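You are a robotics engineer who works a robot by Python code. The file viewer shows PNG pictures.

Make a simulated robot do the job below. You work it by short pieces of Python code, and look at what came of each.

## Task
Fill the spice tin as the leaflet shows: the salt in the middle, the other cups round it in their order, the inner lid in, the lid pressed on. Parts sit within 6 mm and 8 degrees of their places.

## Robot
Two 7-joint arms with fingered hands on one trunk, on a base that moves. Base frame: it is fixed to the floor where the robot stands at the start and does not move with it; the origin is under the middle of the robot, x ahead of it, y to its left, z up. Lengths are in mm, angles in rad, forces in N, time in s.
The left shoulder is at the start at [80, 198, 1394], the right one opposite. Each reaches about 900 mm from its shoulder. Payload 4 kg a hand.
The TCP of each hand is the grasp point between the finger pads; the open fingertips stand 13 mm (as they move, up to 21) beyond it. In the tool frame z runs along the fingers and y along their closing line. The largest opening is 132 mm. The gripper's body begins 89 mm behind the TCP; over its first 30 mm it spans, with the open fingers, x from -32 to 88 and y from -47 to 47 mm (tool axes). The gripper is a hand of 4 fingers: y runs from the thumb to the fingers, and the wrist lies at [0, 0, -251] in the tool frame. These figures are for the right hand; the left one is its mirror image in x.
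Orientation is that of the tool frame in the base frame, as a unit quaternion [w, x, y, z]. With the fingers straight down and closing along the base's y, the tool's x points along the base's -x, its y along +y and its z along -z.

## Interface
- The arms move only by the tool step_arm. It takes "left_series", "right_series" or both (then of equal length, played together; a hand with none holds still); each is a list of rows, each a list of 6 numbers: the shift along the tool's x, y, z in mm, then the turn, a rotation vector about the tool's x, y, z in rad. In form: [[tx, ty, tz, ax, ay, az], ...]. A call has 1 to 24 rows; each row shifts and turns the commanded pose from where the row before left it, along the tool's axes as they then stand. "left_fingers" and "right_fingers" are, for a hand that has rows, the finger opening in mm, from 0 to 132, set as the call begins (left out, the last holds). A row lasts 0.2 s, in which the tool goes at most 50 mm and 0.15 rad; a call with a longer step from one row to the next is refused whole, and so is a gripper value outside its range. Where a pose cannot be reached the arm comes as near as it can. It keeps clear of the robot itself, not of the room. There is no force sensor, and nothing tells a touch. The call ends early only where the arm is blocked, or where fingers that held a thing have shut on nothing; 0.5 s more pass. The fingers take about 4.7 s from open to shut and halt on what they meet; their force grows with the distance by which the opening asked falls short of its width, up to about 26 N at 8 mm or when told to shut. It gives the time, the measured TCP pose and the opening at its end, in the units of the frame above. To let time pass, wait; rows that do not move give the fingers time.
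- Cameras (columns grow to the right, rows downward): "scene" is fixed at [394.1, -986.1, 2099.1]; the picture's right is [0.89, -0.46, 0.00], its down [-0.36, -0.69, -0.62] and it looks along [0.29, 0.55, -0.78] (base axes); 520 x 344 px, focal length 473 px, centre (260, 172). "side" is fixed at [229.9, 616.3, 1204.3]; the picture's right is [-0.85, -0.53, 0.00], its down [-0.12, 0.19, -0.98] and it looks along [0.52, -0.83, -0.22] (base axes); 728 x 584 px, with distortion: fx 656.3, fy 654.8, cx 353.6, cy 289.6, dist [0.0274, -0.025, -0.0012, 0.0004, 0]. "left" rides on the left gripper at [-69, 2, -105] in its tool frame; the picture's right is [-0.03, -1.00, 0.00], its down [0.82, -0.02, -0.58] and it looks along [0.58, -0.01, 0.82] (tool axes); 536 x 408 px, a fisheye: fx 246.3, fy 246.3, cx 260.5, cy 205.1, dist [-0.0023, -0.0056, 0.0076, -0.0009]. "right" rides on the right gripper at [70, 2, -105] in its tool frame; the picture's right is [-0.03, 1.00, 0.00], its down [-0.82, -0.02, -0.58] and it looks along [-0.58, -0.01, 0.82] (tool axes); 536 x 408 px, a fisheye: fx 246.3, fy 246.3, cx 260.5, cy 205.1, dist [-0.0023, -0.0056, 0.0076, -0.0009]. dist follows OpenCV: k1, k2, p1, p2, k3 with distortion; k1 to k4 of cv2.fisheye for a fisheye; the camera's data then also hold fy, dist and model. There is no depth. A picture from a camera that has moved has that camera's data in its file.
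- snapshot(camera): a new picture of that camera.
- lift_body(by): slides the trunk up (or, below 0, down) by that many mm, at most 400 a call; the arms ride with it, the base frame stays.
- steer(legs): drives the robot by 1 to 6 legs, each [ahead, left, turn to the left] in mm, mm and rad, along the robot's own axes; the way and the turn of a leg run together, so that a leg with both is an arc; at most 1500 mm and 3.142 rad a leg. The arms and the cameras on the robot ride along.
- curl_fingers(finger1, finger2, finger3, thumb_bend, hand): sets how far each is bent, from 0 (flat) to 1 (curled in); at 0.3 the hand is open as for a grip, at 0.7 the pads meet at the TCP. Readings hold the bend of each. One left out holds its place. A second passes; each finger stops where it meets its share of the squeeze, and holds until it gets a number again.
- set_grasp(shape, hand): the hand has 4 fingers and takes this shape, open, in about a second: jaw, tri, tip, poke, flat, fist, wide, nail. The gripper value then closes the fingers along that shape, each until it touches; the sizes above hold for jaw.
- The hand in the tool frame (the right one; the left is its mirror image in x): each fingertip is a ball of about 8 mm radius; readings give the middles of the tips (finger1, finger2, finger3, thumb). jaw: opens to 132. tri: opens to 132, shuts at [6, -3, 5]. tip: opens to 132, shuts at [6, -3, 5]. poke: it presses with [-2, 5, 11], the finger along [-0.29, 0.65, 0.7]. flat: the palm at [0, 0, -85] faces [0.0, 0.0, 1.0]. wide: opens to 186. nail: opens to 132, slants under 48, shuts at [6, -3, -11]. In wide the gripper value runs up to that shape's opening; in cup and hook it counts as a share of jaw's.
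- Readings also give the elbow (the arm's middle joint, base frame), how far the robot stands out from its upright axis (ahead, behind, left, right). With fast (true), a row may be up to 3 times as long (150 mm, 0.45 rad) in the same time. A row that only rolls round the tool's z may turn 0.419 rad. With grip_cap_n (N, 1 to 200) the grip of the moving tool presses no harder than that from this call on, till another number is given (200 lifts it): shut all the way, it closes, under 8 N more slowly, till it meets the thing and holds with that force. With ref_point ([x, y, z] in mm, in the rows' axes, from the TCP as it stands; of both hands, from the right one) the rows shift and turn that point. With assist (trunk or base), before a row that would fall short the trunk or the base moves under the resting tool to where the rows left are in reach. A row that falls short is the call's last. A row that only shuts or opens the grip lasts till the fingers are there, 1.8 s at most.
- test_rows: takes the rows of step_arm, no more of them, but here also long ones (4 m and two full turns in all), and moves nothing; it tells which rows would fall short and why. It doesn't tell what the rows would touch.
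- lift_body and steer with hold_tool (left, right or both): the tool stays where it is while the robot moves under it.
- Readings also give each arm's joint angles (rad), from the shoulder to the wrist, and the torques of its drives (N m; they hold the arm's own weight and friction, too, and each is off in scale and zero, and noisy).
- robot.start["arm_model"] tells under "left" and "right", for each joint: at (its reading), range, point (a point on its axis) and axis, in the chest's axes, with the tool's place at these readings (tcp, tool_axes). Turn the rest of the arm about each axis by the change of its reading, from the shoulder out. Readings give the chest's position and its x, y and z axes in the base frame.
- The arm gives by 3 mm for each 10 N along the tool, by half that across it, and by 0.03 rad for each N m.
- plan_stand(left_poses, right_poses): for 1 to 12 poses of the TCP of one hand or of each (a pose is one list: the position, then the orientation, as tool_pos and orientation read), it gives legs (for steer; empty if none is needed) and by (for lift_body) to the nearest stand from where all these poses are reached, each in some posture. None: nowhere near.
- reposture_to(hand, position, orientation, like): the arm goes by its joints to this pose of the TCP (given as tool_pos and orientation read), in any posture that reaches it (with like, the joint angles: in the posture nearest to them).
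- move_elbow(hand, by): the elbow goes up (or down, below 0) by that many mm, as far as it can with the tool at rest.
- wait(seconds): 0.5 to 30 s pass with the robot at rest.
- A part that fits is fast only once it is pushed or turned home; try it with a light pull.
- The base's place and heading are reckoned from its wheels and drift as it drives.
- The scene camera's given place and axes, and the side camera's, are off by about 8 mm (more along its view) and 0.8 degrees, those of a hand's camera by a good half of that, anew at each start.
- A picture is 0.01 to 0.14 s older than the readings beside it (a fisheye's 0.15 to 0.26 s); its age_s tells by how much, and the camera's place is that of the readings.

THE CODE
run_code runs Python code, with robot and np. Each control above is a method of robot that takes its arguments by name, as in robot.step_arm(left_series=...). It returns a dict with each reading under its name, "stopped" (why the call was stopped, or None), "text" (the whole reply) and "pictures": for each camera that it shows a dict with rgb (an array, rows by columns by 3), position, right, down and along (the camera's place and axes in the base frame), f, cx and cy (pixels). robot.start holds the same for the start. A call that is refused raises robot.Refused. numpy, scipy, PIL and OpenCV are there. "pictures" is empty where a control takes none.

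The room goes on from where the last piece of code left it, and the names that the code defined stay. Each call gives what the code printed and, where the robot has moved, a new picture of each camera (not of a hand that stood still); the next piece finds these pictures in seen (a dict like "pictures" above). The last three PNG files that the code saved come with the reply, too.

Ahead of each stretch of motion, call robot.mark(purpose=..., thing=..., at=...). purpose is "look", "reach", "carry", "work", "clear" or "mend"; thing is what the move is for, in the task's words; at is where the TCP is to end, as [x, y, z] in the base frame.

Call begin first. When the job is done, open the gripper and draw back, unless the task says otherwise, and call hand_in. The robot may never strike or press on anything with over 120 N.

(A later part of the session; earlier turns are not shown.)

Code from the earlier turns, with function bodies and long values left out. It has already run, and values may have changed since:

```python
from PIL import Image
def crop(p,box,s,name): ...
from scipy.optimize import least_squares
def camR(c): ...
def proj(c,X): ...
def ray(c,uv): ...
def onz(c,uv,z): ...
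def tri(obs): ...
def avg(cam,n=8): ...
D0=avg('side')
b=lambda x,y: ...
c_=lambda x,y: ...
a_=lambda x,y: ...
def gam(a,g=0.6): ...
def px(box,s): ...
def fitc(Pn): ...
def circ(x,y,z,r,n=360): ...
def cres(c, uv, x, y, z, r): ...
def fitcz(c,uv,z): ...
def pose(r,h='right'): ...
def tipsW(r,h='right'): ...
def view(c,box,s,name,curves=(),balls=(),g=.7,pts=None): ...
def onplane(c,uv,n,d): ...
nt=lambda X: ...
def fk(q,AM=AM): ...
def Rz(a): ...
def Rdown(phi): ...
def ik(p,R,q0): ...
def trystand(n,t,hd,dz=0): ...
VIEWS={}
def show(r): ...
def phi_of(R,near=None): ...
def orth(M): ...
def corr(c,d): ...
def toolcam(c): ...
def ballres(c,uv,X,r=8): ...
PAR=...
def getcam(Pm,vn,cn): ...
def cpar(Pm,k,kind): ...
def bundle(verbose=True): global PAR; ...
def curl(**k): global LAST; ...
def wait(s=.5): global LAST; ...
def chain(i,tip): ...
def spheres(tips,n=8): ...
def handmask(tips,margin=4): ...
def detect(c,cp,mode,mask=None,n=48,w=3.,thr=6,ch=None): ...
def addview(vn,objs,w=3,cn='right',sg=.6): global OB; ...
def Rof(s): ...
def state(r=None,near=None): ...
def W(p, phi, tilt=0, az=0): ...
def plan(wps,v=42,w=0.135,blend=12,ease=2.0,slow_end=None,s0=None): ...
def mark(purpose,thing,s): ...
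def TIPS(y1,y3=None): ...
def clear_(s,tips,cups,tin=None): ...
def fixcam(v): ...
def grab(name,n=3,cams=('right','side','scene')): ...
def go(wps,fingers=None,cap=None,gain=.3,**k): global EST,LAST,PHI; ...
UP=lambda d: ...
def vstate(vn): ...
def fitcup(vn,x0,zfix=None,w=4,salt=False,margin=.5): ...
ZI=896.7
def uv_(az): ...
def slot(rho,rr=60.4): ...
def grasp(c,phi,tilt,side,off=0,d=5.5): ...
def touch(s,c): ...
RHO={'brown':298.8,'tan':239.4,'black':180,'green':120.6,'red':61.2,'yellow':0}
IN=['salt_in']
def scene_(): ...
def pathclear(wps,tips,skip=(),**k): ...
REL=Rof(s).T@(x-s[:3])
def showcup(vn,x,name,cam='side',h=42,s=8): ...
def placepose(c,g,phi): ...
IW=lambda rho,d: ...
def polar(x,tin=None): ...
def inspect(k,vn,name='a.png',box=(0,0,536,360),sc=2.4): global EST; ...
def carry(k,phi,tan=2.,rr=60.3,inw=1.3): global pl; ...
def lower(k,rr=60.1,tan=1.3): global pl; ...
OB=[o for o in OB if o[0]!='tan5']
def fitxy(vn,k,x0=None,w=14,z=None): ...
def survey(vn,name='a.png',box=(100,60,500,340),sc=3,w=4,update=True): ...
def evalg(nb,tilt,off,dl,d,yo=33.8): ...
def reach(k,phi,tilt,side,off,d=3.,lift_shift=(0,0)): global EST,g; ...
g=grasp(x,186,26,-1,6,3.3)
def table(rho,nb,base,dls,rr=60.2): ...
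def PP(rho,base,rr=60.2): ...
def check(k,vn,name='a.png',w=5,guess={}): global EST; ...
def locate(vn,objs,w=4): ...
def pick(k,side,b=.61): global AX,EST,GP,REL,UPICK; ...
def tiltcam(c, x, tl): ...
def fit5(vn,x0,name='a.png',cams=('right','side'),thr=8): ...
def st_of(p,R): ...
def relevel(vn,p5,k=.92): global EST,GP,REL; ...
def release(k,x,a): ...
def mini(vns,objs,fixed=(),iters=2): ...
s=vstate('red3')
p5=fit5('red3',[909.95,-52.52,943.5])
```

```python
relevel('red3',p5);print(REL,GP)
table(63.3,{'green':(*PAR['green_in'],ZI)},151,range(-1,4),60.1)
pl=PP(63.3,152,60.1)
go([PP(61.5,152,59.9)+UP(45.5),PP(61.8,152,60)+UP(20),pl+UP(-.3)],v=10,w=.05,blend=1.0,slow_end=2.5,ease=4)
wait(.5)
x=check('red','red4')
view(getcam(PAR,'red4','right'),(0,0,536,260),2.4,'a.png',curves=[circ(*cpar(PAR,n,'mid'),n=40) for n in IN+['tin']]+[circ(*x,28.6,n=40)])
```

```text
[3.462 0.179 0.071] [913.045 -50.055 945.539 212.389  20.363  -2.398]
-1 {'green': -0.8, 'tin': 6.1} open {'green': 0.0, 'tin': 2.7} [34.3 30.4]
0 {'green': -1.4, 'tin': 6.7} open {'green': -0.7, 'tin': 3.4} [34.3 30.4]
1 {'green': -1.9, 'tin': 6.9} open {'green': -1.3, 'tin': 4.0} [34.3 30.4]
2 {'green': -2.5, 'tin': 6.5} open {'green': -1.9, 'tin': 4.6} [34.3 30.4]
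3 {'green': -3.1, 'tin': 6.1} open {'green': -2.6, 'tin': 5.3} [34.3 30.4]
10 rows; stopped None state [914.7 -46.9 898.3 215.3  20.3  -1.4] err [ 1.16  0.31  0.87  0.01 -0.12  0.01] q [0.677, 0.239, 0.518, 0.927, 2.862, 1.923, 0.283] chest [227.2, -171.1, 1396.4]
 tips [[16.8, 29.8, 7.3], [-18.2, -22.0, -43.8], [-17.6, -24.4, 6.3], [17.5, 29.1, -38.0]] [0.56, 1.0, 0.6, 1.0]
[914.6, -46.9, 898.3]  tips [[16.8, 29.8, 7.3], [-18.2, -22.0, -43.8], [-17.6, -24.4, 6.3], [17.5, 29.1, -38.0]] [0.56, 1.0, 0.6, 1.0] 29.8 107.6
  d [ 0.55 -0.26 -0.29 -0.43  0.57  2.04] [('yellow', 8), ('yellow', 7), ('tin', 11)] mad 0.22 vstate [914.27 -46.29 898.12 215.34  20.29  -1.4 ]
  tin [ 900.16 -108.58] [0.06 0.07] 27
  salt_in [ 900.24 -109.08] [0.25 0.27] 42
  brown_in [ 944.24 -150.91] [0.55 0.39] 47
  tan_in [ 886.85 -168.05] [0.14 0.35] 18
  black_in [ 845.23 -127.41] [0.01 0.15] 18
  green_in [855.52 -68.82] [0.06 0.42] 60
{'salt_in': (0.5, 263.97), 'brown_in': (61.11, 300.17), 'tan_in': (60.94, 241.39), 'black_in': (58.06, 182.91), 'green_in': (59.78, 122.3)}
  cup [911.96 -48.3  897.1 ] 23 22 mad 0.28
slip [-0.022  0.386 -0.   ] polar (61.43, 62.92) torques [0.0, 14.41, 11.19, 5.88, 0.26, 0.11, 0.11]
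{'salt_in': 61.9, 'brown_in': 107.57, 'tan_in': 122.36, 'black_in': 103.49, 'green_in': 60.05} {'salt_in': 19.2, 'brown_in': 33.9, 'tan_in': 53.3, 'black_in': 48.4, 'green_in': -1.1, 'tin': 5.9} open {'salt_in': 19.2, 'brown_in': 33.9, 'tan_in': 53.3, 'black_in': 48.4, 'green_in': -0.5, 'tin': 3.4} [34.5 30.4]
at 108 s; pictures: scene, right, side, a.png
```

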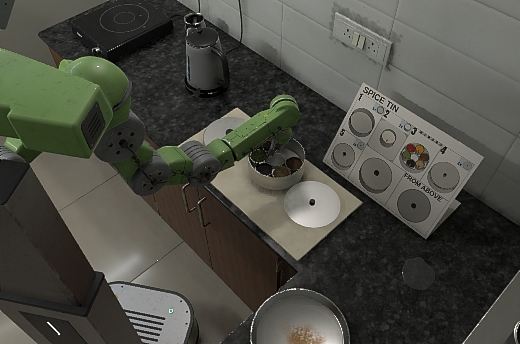

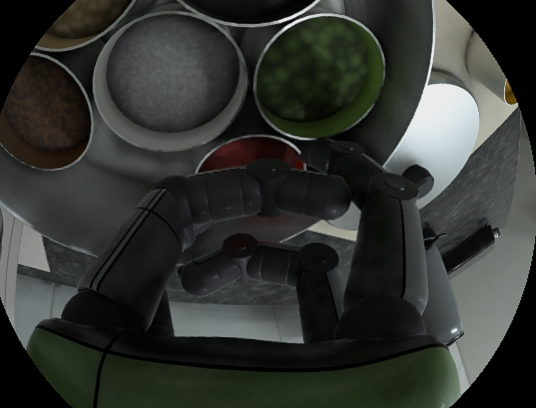

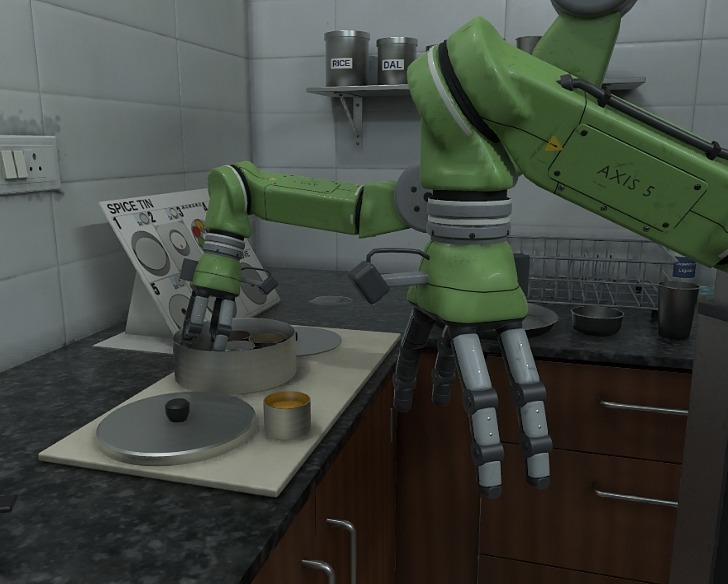

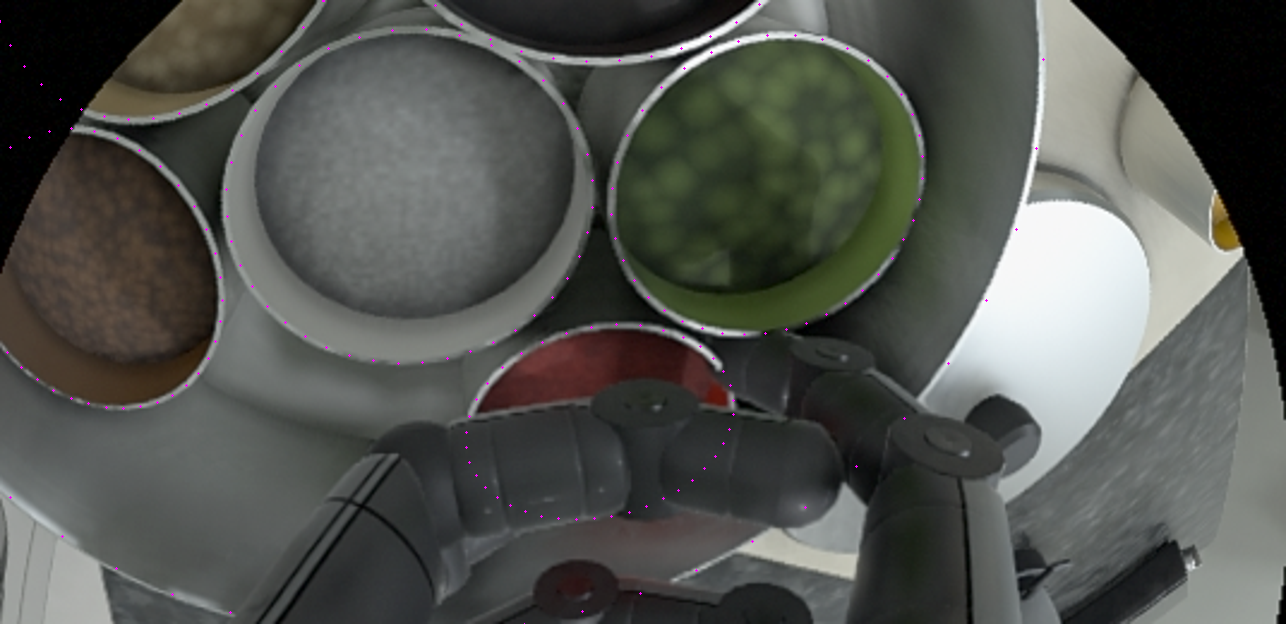

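```python
release('red',x,(.548,.56))
nb={n:(*PAR[n],ZI) for n in('red_in','brown_in','salt_in')}
print(np.hypot(*(PAR['red_in']-PAR['brown_in'])))
rho=(polar(PAR['red_in'])[1]+polar(PAR['brown_in'])[1]-360)/2;print(rho)
for t in(10,14,18):
  for off in(4,5.5,7):
    for dl in(3,5,7):
        s=grasp(slot(rho,60.4),rho+151+dl,t,1,off,3.3);T=TIPS(27);T[0][2]=T[2][2]=6
        o1=clear_(s,T,nb);o2=clear_(s,TIPS(31.8),nb)
        print(t,off,dl,'held',[o1[k] for k in('red_in','brown_in','tin')],'open',[o2[k] for k in('red_in','brown_in','tin')])
```

```text
None [913.6, -47.3, 898.0]  tips [[17.5, 32.7, 6.2], [-18.2, -22.0, -43.8], [-17.6, -31.4, 5.7], [17.5, 29.1, -38.0]] [0.54, 1.0, 0.56, 1.0] 29.4 108.9
  d [ 0.39  0.32 -0.16  0.25  0.33  1.33] [('yellow', 6), ('yellow', 7), ('tin', 11)] mad 0.29 vstate [913.3  -46.85 897.72 215.28  20.31  -1.4 ]
  tin [ 900.02 -108.86] [-0.14 -0.27] 29
  salt_in [ 900.19 -109.44] [-0.05 -0.36] 41
  brown_in [ 944.12 -151.29] [-0.12 -0.37] 47
  tan_in [ 886.71 -168.39] [-0.15 -0.33] 18
  black_in [ 845.12 -127.67] [-0.11 -0.27] 19
  green_in [855.59 -69.52] [ 0.07 -0.7 ] 62
  red_in [912.13 -48.62] [ 0.17 -0.32] 24
{'salt_in': (0.6, 270.63), 'brown_in': (61.2, 300.11), 'tan_in': (61.0, 241.4), 'black_in': (58.04, 182.92), 'green_in': (59.34, 122.48), 'red_in': (61.44, 62.63)}
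  cup [911.98 -48.74 896.7 ] 26 28 mad 0.29
slip [0.967 0.504 0.   ] polar (61.3, 62.75) torques [-0.07, 15.32, 11.28, 5.94, 0.44, 0.12, 0.08]
{'salt_in': 61.83, 'brown_in': 107.46, 'tan_in': 122.29, 'black_in': 103.45, 'green_in': 60.09} {'salt_in': 18.8, 'brown_in': 33.7, 'tan_in': 52.6, 'black_in': 47.5, 'green_in': -1.3, 'tin': 4.9} open {'salt_in': 18.8, 'brown_in': 33.7, 'tan_in': 52.6, 'black_in': 47.5, 'green_in': -1.1, 'tin': 3.9} [33.5 31.6]
107.52913086061533
1.3700000000000045
10 4 3 held [-1.4, 2.0, 4.7] open [-1.3, -0.4, 2.0]
10 4 5 held [-2.4, 3.0, 5.9] open [-2.6, 0.7, 3.3]
10 4 7 held [-3.4, 4.1, 5.5] open [-3.8, 1.9, 4.6]
10 5.5 3 held [-0.2, 3.1, 3.5] open [-0.0, 0.8, 0.8]
10 5.5 5 held [-1.2, 4.2, 4.7] open [-1.3, 1.9, 2.1]
10 5.5 7 held [-2.3, 5.2, 4.3] open [-2.5, 3.1, 3.3]
10 7 3 held [1.1, 4.3, 2.3] open [1.3, 2.0, -0.4]
10 7 5 held [-0.0, 5.3, 3.5] open [-0.0, 3.1, 0.8]
10 7 7 held [-1.1, 6.4, 3.0] open [-1.3, 4.3, 2.1]
14 4 3 held [-1.7, 1.4, 6.3] open [-1.6, -1.0, 3.5]
14 4 5 held [-2.7, 2.4, 6.4] open [-2.8, 0.1, 4.8]
14 4 7 held [-3.7, 3.3, 5.6] open [-4.0, 1.2, 5.4]
14 5.5 3 held [-0.5, 2.5, 5.0] open [-0.4, 0.1, 2.3]
14 5.5 5 held [-1.5, 3.4, 5.1] open [-1.6, 1.3, 3.6]
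14 5.5 7 held [-2.6, 4.5, 4.3] open [-2.8, 2.4, 4.2]
14 7 3 held [0.7, 3.5, 3.8] open [0.9, 1.3, 1.1]
14 7 5 held [-0.4, 4.5, 3.8] open [-0.4, 2.4, 2.4]
14 7 7 held [-1.5, 5.6, 3.0] open [-1.6, 3.5, 2.9]
18 4 3 held [-2.1, 0.7, 7.3] open [-2.0, -1.6, 5.0]
18 4 5 held [-3.0, 1.7, 6.4] open [-3.1, -0.6, 6.4]
18 4 7 held [-3.9, 2.6, 5.5] open [-4.2, 0.5, 5.4]
18 5.5 3 held [-0.9, 1.7, 5.9] open [-0.7, -0.5, 3.8]
18 5.5 5 held [-1.9, 2.7, 5.1] open [-1.9, 0.5, 5.1]
18 5.5 7 held [-2.9, 3.7, 4.2] open [-3.1, 1.6, 4.2]
18 7 3 held [0.3, 2.7, 4.6] open [0.6, 0.5, 2.6]
18 7 5 held [-0.8, 3.7, 3.8] open [-0.7, 1.6, 3.9]
18 7 7 held [-1.8, 4.7, 2.9] open [-1.9, 2.7, 2.9]
at 109 s; pictures: scene, side, a.png
```

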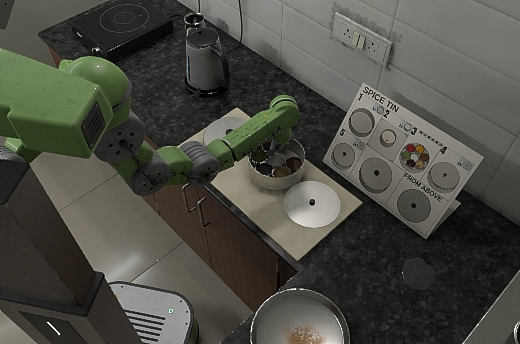

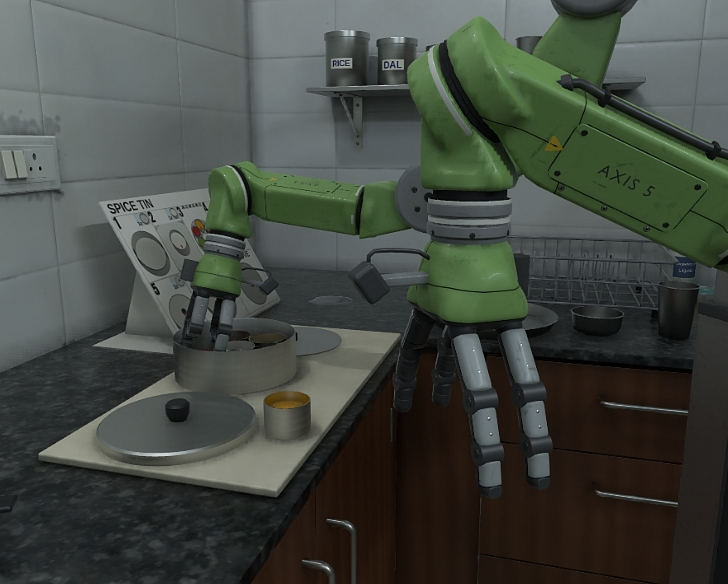

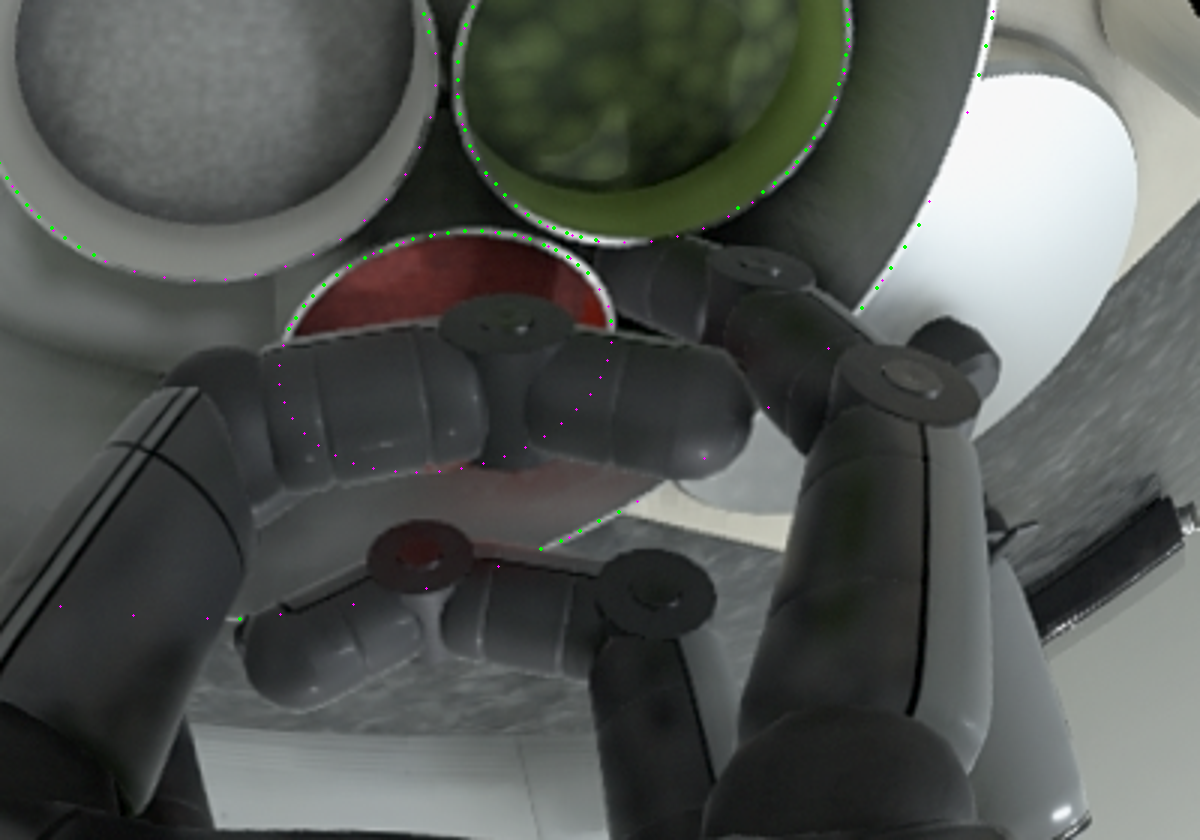

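```python
reach('yellow',172,18,1,5.3,4.0,lift_shift=.4*uv_(63)[:2])
```

```text
{'yellow': 7.3, 'salt_in': 22.6, 'green_in': -0.1, 'red_in': -0.5, 'tin': 5.0}
13 rows; stopped None state [707.1  17.2 911.9 172.   10.9 -14.3] err [ 0.91 -0.34 -0.8   0.01  0.09  0.03] q [0.127, -0.429, 0.625, 1.707, 2.478, 1.936, 1.557] chest [225.6, -171.8, 1395.9]
 tips [[17.6, 34.1, 4.9], [-18.2, -22.0, -43.8], [-18.0, -30.6, 4.6], [17.5, 29.1, -38.0]] [0.54, 1.0, 0.56, 1.0]
None [707.3, 17.4, 911.3]  tips [[17.7, 37.6, 4.8], [-18.2, -22.0, -43.8], [-17.8, -38.7, 4.9], [17.5, 29.1, -38.0]] [0.51, 1.0, 0.51, 1.0] 29.3 113.3
  d [ 0.41  1.31  0.41  0.58 -0.38 -0.01] [('yellow', 10), ('yellow', 13)] mad 0.12 vstate [707.75  17.56 912.2  172.01  10.96 -14.33]
  cup [703.15  15.24 893.95] 26 42 mad 0.10
5 rows; stopped None state [704.8  17.  896.4 172.   10.9 -14.3] err [-1.34 -0.5   1.7   0.01  0.09  0.03] q [0.124, -0.424, 0.585, 1.693, 2.512, 1.869, 1.593] chest [225.6, -171.8, 1395.9]
 tips [[17.7, 37.6, 4.8], [-18.2, -22.0, -43.8], [-17.8, -38.7, 4.9], [17.5, 29.1, -38.0]] [0.51, 1.0, 0.51, 1.0]
[704.8, 16.9, 896.5]  tips [[17.7, 37.6, 4.8], [-18.2, -22.0, -43.8], [-17.8, -38.7, 4.9], [17.5, 29.1, -38.0]] [0.51, 1.0, 0.51, 1.0] 29.3 115.0
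  d [ 0.25  0.25  0.09  0.23 -0.24  0.01] [('yellow', 5), ('yellow', 7)] mad 0.09 vstate [705.42  16.8  895.93 172.    11.01 -14.34]
  cup [703.17  15.29 893.95] 21 29 mad 0.10
off 4.26 along 0.13 depth 2.77 touch [32.64770365114341, 32.34653769541578]
at 115 s; pictures: scene, right, side, a.png, b.png
```

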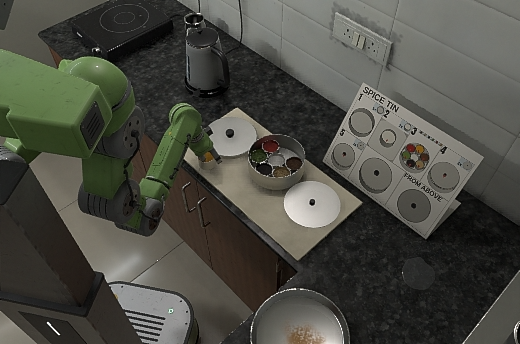

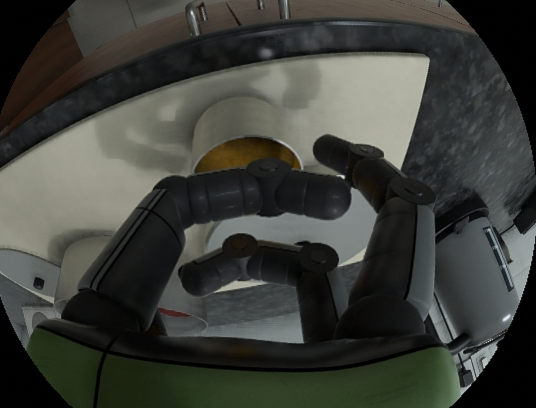

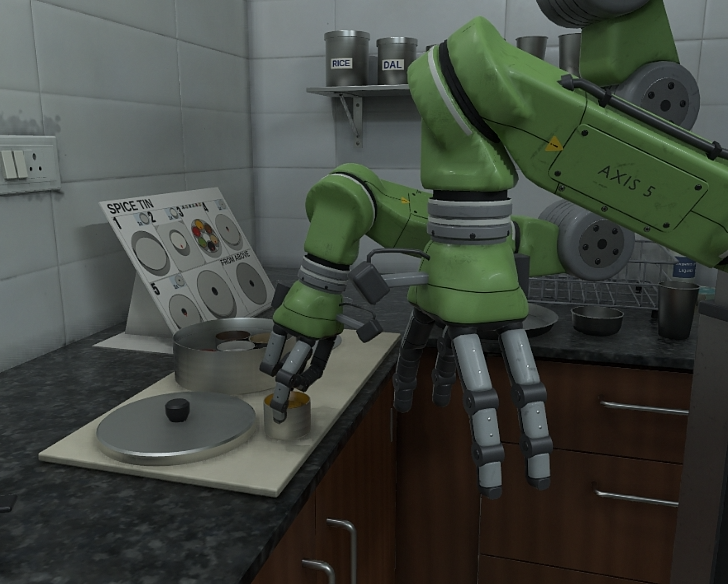

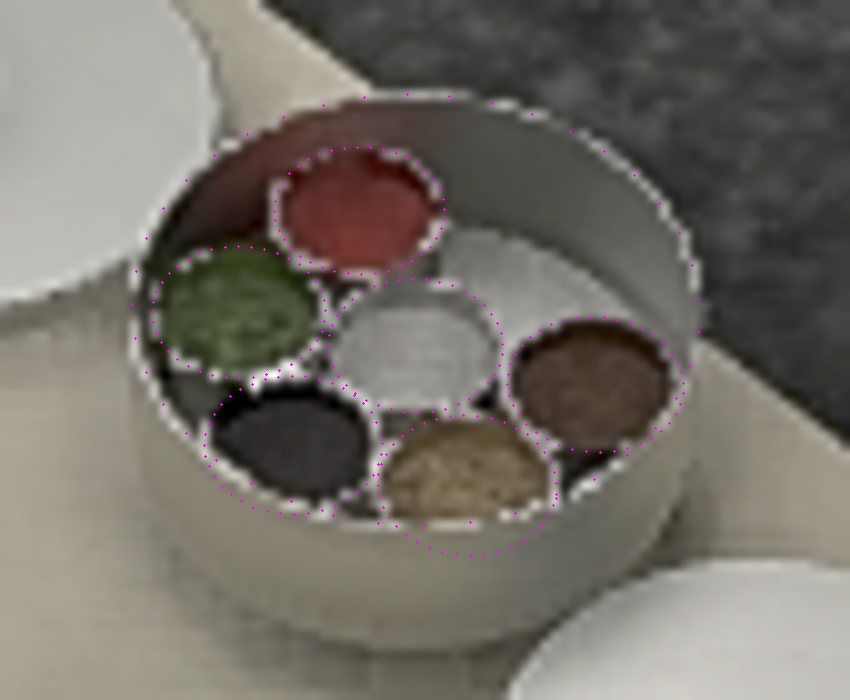

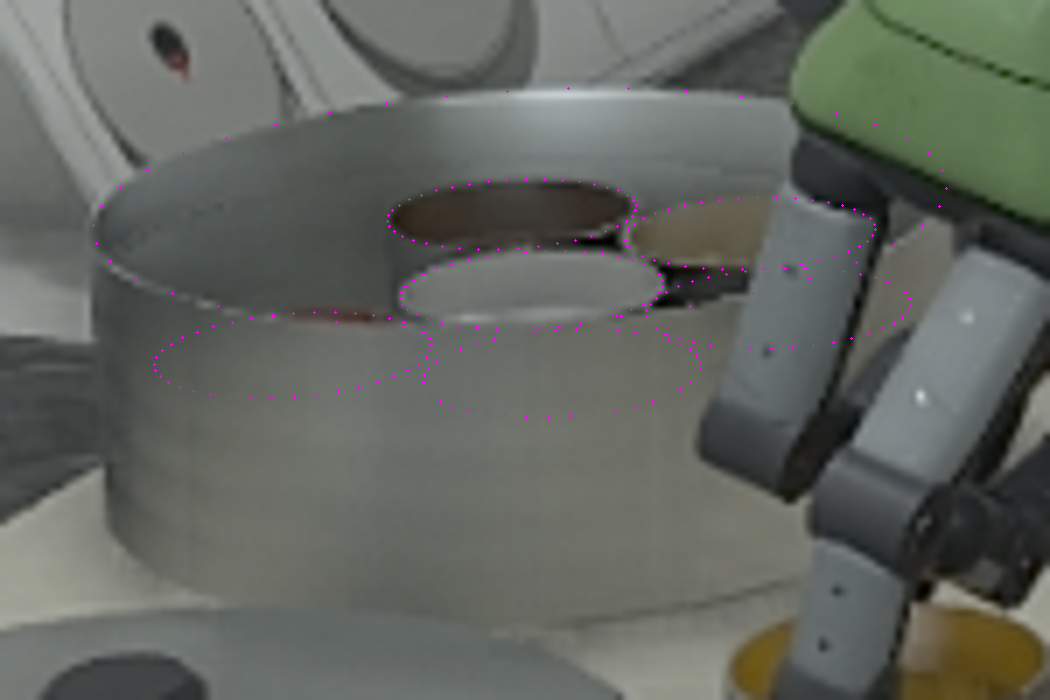

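```python
pick('yellow',1)
RHO['yellow']=1.4
carry('yellow',1.4+151+3,tan=0,rr=60.4)
s=vstate('yellow3');p5=fit5('yellow3',s[:3]+Rof(s)@REL,'b.png')
```

```text
None [705.4, 16.7, 896.4]  tips [[18.0, 28.6, 6.5], [-18.2, -22.0, -43.8], [-17.3, -25.5, 7.1], [17.5, 29.1, -38.0]] [0.57, 1.0, 0.59, 1.0] 30.1 116.2
  d [-0.16  0.11  0.43 -0.76 -1.32  1.01] [('yellow', 6), ('tin', 8)] mad 0.35 vstate [705.85  16.39 895.69 172.09  11.05 -14.28]
  cup [703.12  15.65 893.94] 15 22 mad 0.10
REL [ 3.165 -0.552  0.845] off 5.15 along -0.49 depth 4.58
at place {'salt_in': 20.8, 'brown_in': 1.3, 'tan_in': 35.4, 'black_in': 51.8, 'green_in': 49.7, 'red_in': -1.3, 'tin': 6.3} open {'salt_in': 20.8, 'brown_in': -3.0, 'tan_in': 35.4, 'black_in': 51.8, 'green_in': 49.7, 'red_in': -1.1, 'tin': 4.0}
15 rows; stopped None state [958.  -90.4 949.2 155.5   6.5 -17.1] err [-0.29  1.16  0.76  0.12 -0.02 -0.24] q [0.635, 0.183, 0.527, 1.18, 2.56, 1.909, 1.361] chest [226.7, -171.0, 1397.1]
 tips [[18.3, 30.0, 7.4], [-18.2, -22.0, -43.8], [-18.1, -25.0, 7.1], [17.5, 29.1, -38.0]] [0.56, 1.0, 0.59, 1.0]
[958.0, -90.5, 948.7]  tips [[18.3, 30.0, 7.4], [-18.2, -22.0, -43.8], [-18.1, -25.0, 7.1], [17.5, 29.1, -38.0]] [0.56, 1.0, 0.59, 1.0] 30.3 120.7
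  d [ 0.57  0.87 -0.38  0.55 -0.03 -0.26] [('tin', 20), ('salt_in', 16), ('brown_in', 24), ('brown_in', 22), ('tan_in', 26), ('tan_in', 16), ('black_in', 11), ('black_in', 9), ('green_in', 8), ('green_in', 6), ('red_in', 26), ('red_in', 21)] mad 0.28 vstate [957.98 -90.35 949.99 155.49   6.45 -17.13]
  cup [954.5  -88.79 948.23] 15 25 mad 0.28
slip [-0.659  1.496 -0.002] polar (58.06, 4.22) torques [0.02, 15.12, 11.74, 6.42, 0.19, -0.3, 0.11]
{'salt_in': 58.1, 'brown_in': 63.35, 'tan_in': 104.56, 'black_in': 116.09, 'green_in': 100.77, 'red_in': 58.38}
  pose [955.29 -88.9  947.89  -0.11  -2.48  -0.56  -0.25] +- [0.23 0.07 0.38 0.34 0.34 0.17 0.22] {'right': 25, 'side': 34} mad 0.10 rim (58.77, 3.85) bottom (60.37, 3.22)
at 121 s; pictures: scene, right, side, a.png, b.png
```

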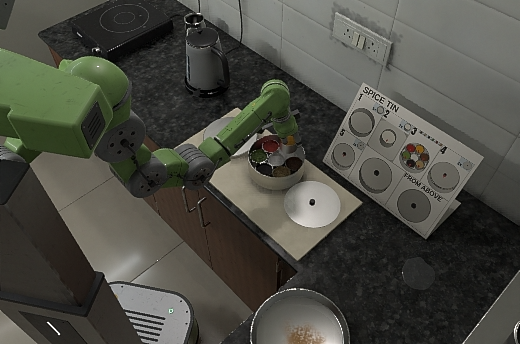

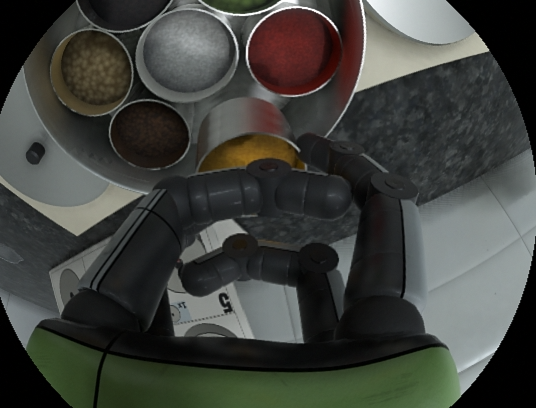

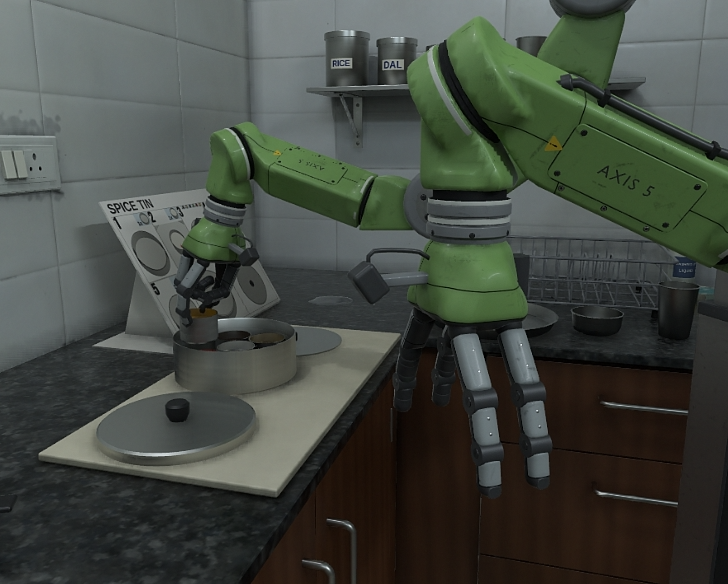

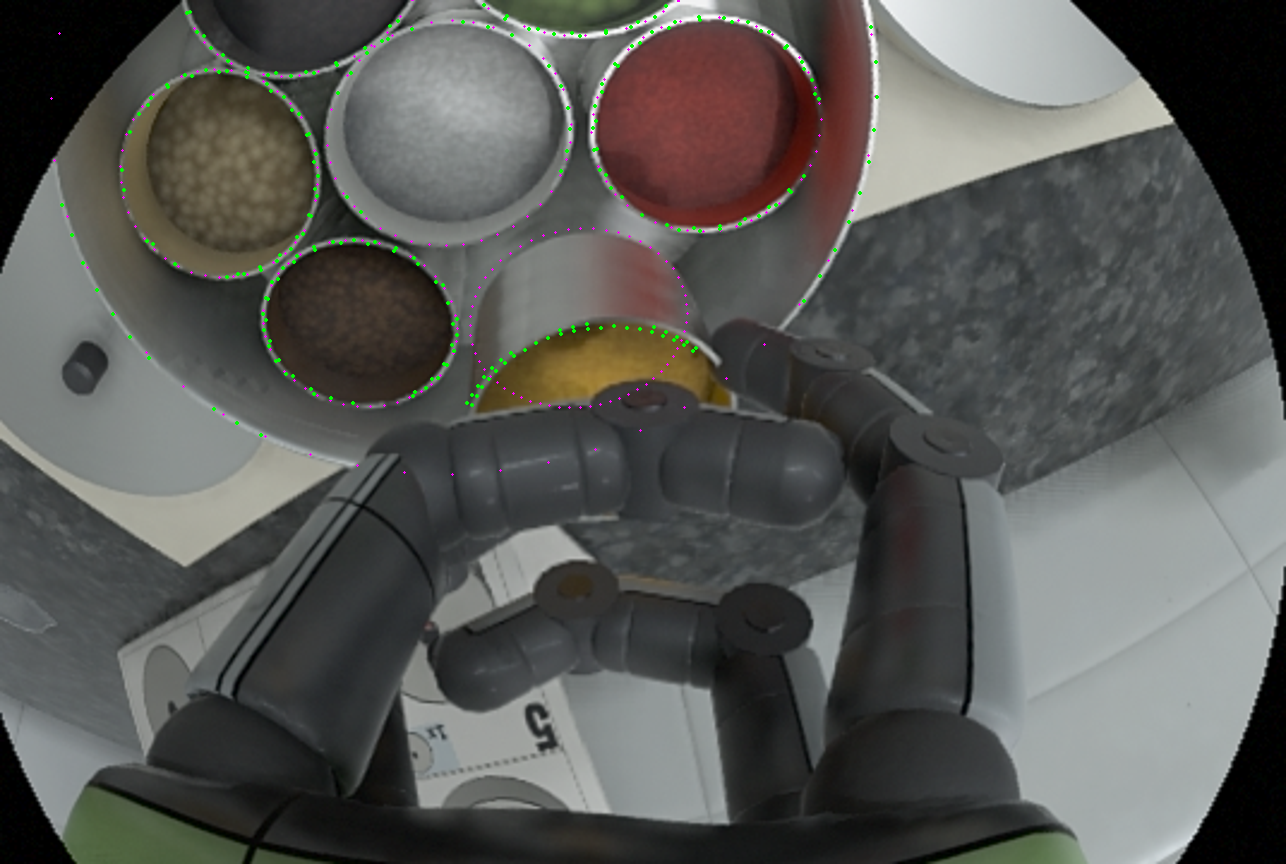

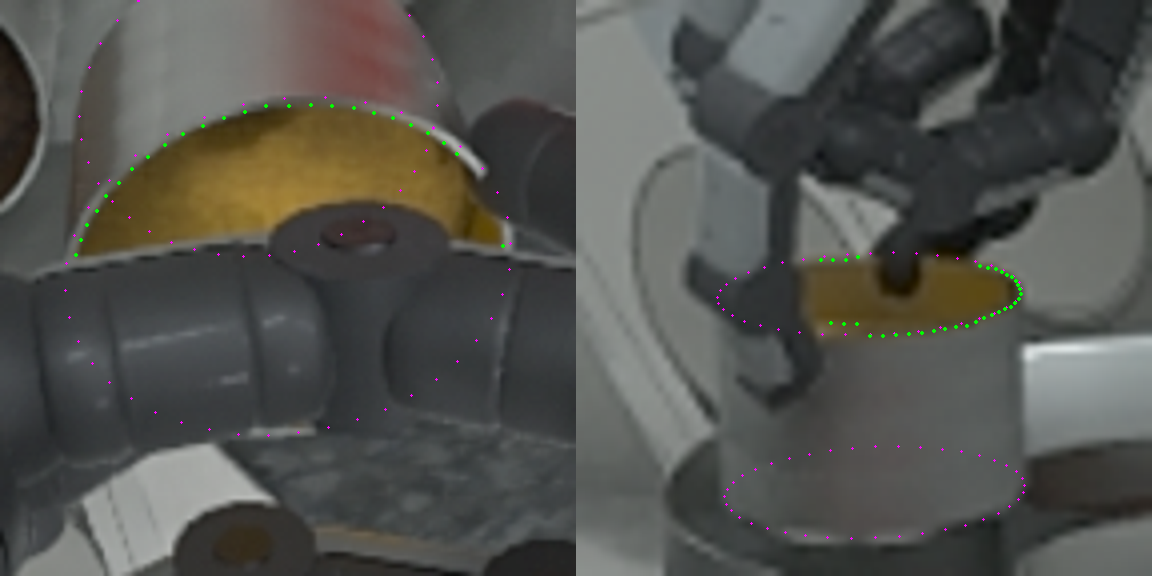

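```python
relevel('yellow3',p5);print(REL,GP)
nb={n:(*PAR[n],ZI) for n in('red_in','brown_in')}
table(1.4,nb,151,range(2,7),60.2)
pl=PP(1.4,155,60.2)
go([PP(1.4,155,60.1)+UP(46),pl+UP(-.3)],v=9,w=.05,blend=1.0,slow_end=2.0,ease=4)
wait(.5)
x=check('yellow','yellow4')
view(getcam(PAR,'yellow4','right'),(0,0,536,260),2.4,'a.png',curves=[circ(*cpar(PAR,n,'mid'),n=40) for n in IN+['tin']]+[circ(*x,28.6,n=40)])
```

```text
[3.358 0.765 1.365] [957.98  -90.355 949.986 155.342   6.525 -14.861]
2 {'red_in': -0.7, 'brown_in': 0.3, 'tin': 7.0} open {'red_in': -0.4, 'brown_in': -2.4, 'tin': 3.5} [35.  29.9]
3 {'red_in': -1.2, 'brown_in': 0.8, 'tin': 6.5} open {'red_in': -1.0, 'brown_in': -1.9, 'tin': 4.1} [35.  29.9]
4 {'red_in': -1.7, 'brown_in': 1.3, 'tin': 6.1} open {'red_in': -1.6, 'brown_in': -1.4, 'tin': 4.8} [35.  29.9]
5 {'red_in': -2.3, 'brown_in': 1.8, 'tin': 5.7} open {'red_in': -2.2, 'brown_in': -0.8, 'tin': 5.4} [35.  29.9]
6 {'red_in': -2.8, 'brown_in': 2.2, 'tin': 5.2} open {'red_in': -2.8, 'brown_in': -0.2, 'tin': 5.3} [35.  29.9]
10 rows; stopped None state [958.7 -92.1 898.4 156.2   6.7 -14.9] err [-1.56  0.16  0.01 -0.16 -0.09 -0.12] q [0.646, 0.244, 0.417, 1.084, 2.646, 1.763, 1.405] chest [226.3, -172.9, 1397.0]
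 tips [[18.3, 30.0, 7.4], [-18.2, -22.0, -43.8], [-18.1, -25.0, 7.1], [17.5, 29.1, -38.0]] [0.56, 1.0, 0.59, 1.0]
[958.6, -92.2, 898.3]  tips [[18.3, 30.0, 7.4], [-18.2, -22.0, -43.8], [-18.1, -25.0, 7.1], [17.5, 29.1, -38.0]] [0.56, 1.0, 0.59, 1.0] 30.3 123.6
  d [-0.25  0.96  0.33  1.12  0.1   0.33] [('tin', 15)] mad 0.20 vstate [959.35 -92.63 898.94 156.18   6.65 -14.93]
  tin [ 899.84 -108.81] [-0.18  0.04] 33
  salt_in [ 899.89 -109.87] [-0.3  -0.43] 29
  brown_in [ 943.71 -151.66] [-0.41 -0.38] 37
  tan_in [ 886.41 -168.67] [-0.3  -0.28] 42
  black_in [ 844.79 -127.77] [-0.33 -0.1 ] 20
  green_in [855.22 -69.74] [-0.37 -0.22] 20
  red_in [910.49 -48.18] [-1.64  0.44] 52
{'salt_in': (1.05, 256.55), 'brown_in': (61.32, 299.67), 'tan_in': (61.34, 241.35), 'black_in': (58.23, 183.0), 'green_in': (59.31, 122.79), 'red_in': (61.56, 64.03)}
  cup [956.97 -90.97 896.94] 21 25 mad 0.30
slip [ 0.402  0.245 -0.   ] polar (59.85, 1.35) torques [-0.32, 13.13, 9.96, 5.35, 0.12, 0.0, 0.09]
{'salt_in': 60.13, 'brown_in': 62.12, 'tan_in': 104.95, 'black_in': 118.06, 'green_in': 103.94, 'red_in': 63.17} {'salt_in': 22.1, 'brown_in': 1.1, 'tan_in': 35.8, 'black_in': 53.1, 'green_in': 50.8, 'red_in': -0.7, 'tin': 6.9} open {'salt_in': 22.1, 'brown_in': -1.5, 'tan_in': 35.8, 'black_in': 53.1, 'green_in': 50.8, 'red_in': -0.7, 'tin': 5.3} [35.2 29.8]
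at 124 s; pictures: scene, right, side, a.png
```

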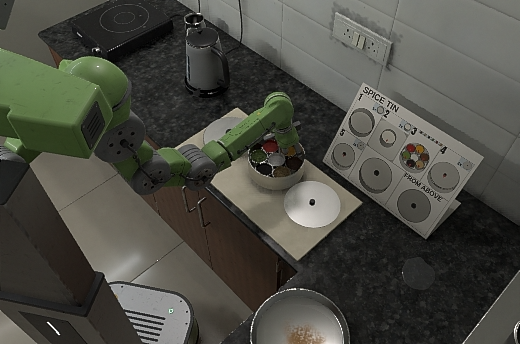

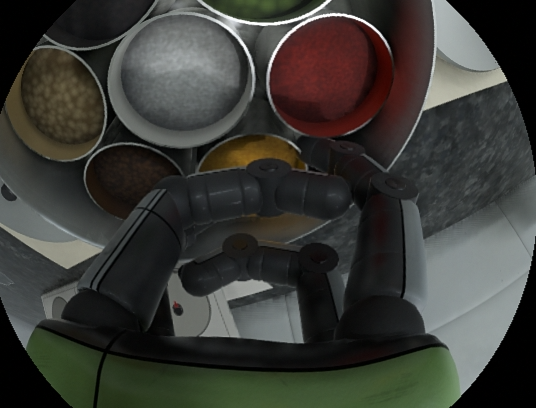

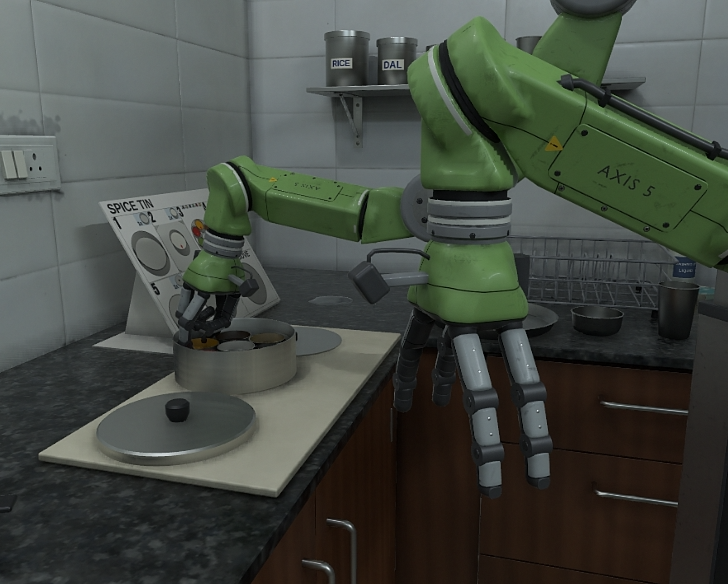

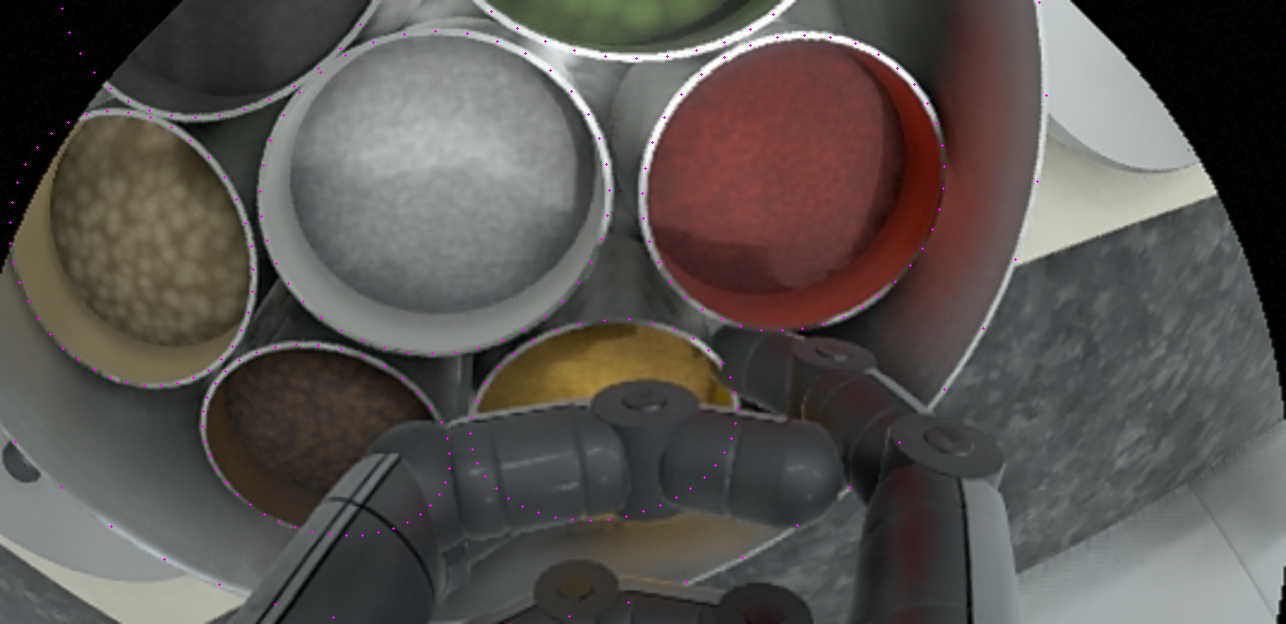

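```python
release('yellow',x,(.536,.574))
ims=[]
for vn,box in(('b4',(322,0,382,40)),('tan3',(106,90,166,130)),('tan7',(78,93,138,133)),('v6',(20,158,80,198)),('v4',(56,112,116,152)),('black2b',(188,300,248,340))):
    ims.append(np.array(Image.fromarray(gam(VIEWS[vn]['right']['rgb'],.5)).crop(box).resize((600,400),Image.BICUBIC)))
Image.fromarray(np.vstack([np.hstack(ims[:2]),np.hstack(ims[2:4]),np.hstack(ims[4:])])).save('b.png')
crop(gam(D0['rgb'],.6),(90,385,265,475),7,'c.png')
```

```text
None [959.6, -91.6, 897.3]  tips [[18.2, 33.9, 6.4], [-18.2, -22.0, -43.8], [-18.8, -27.9, 7.6], [17.5, 29.1, -38.0]] [0.54, 1.0, 0.58, 1.0] 30.0 124.9
  d [-0.6  -0.1   0.27  0.17  0.39  0.36] [('tin', 14)] mad 0.13 vstate [959.77 -92.02 897.2  156.28   6.51 -14.71]
  tin [ 899.95 -108.76] [0.1  0.05] 33
  salt_in [ 899.95 -109.67] [0.06 0.2 ] 31
  brown_in [ 940.15 -156.14] [-3.55 -4.47] 38
  tan_in [ 883.7  -169.15] [-2.71 -0.49] 37
  black_in [ 843.97 -127.01] [-0.82  0.76] 20
  green_in [855.27 -69.56] [0.05 0.18] 20
  red_in [910.09 -48.03] [-0.4   0.15] 54
  yellow_in [957.4  -91.73] [ 0.43 -0.76] 23
{'salt_in': (0.91, 254.13), 'brown_in': (62.14, 294.32), 'tan_in': (62.54, 238.94), 'black_in': (58.88, 182.06), 'green_in': (59.44, 122.73), 'red_in': (61.57, 64.51), 'yellow_in': (59.92, 0.51)}
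  cup [958.07 -91.68 895.21] 27 29 mad 0.20
slip [ 1.088 -1.066  0.001] polar (60.58, 0.38) torques [-0.25, 14.58, 11.29, 6.52, 0.22, -0.19, 0.13]
{'salt_in': 60.84, 'brown_in': 66.9, 'tan_in': 107.4, 'black_in': 119.45, 'green_in': 105.15, 'red_in': 64.86} {'salt_in': 20.6, 'brown_in': 3.2, 'tan_in': 36.9, 'black_in': 53.5, 'green_in': 50.2, 'red_in': -0.6, 'tin': 5.9} open {'salt_in': 20.6, 'brown_in': 1.3, 'tan_in': 36.9, 'black_in': 53.5, 'green_in': 50.2, 'red_in': -0.5, 'tin': 5.5} [33.6 31.6]
at 125 s; pictures: scene, side, a.png, b.png, c.png
```

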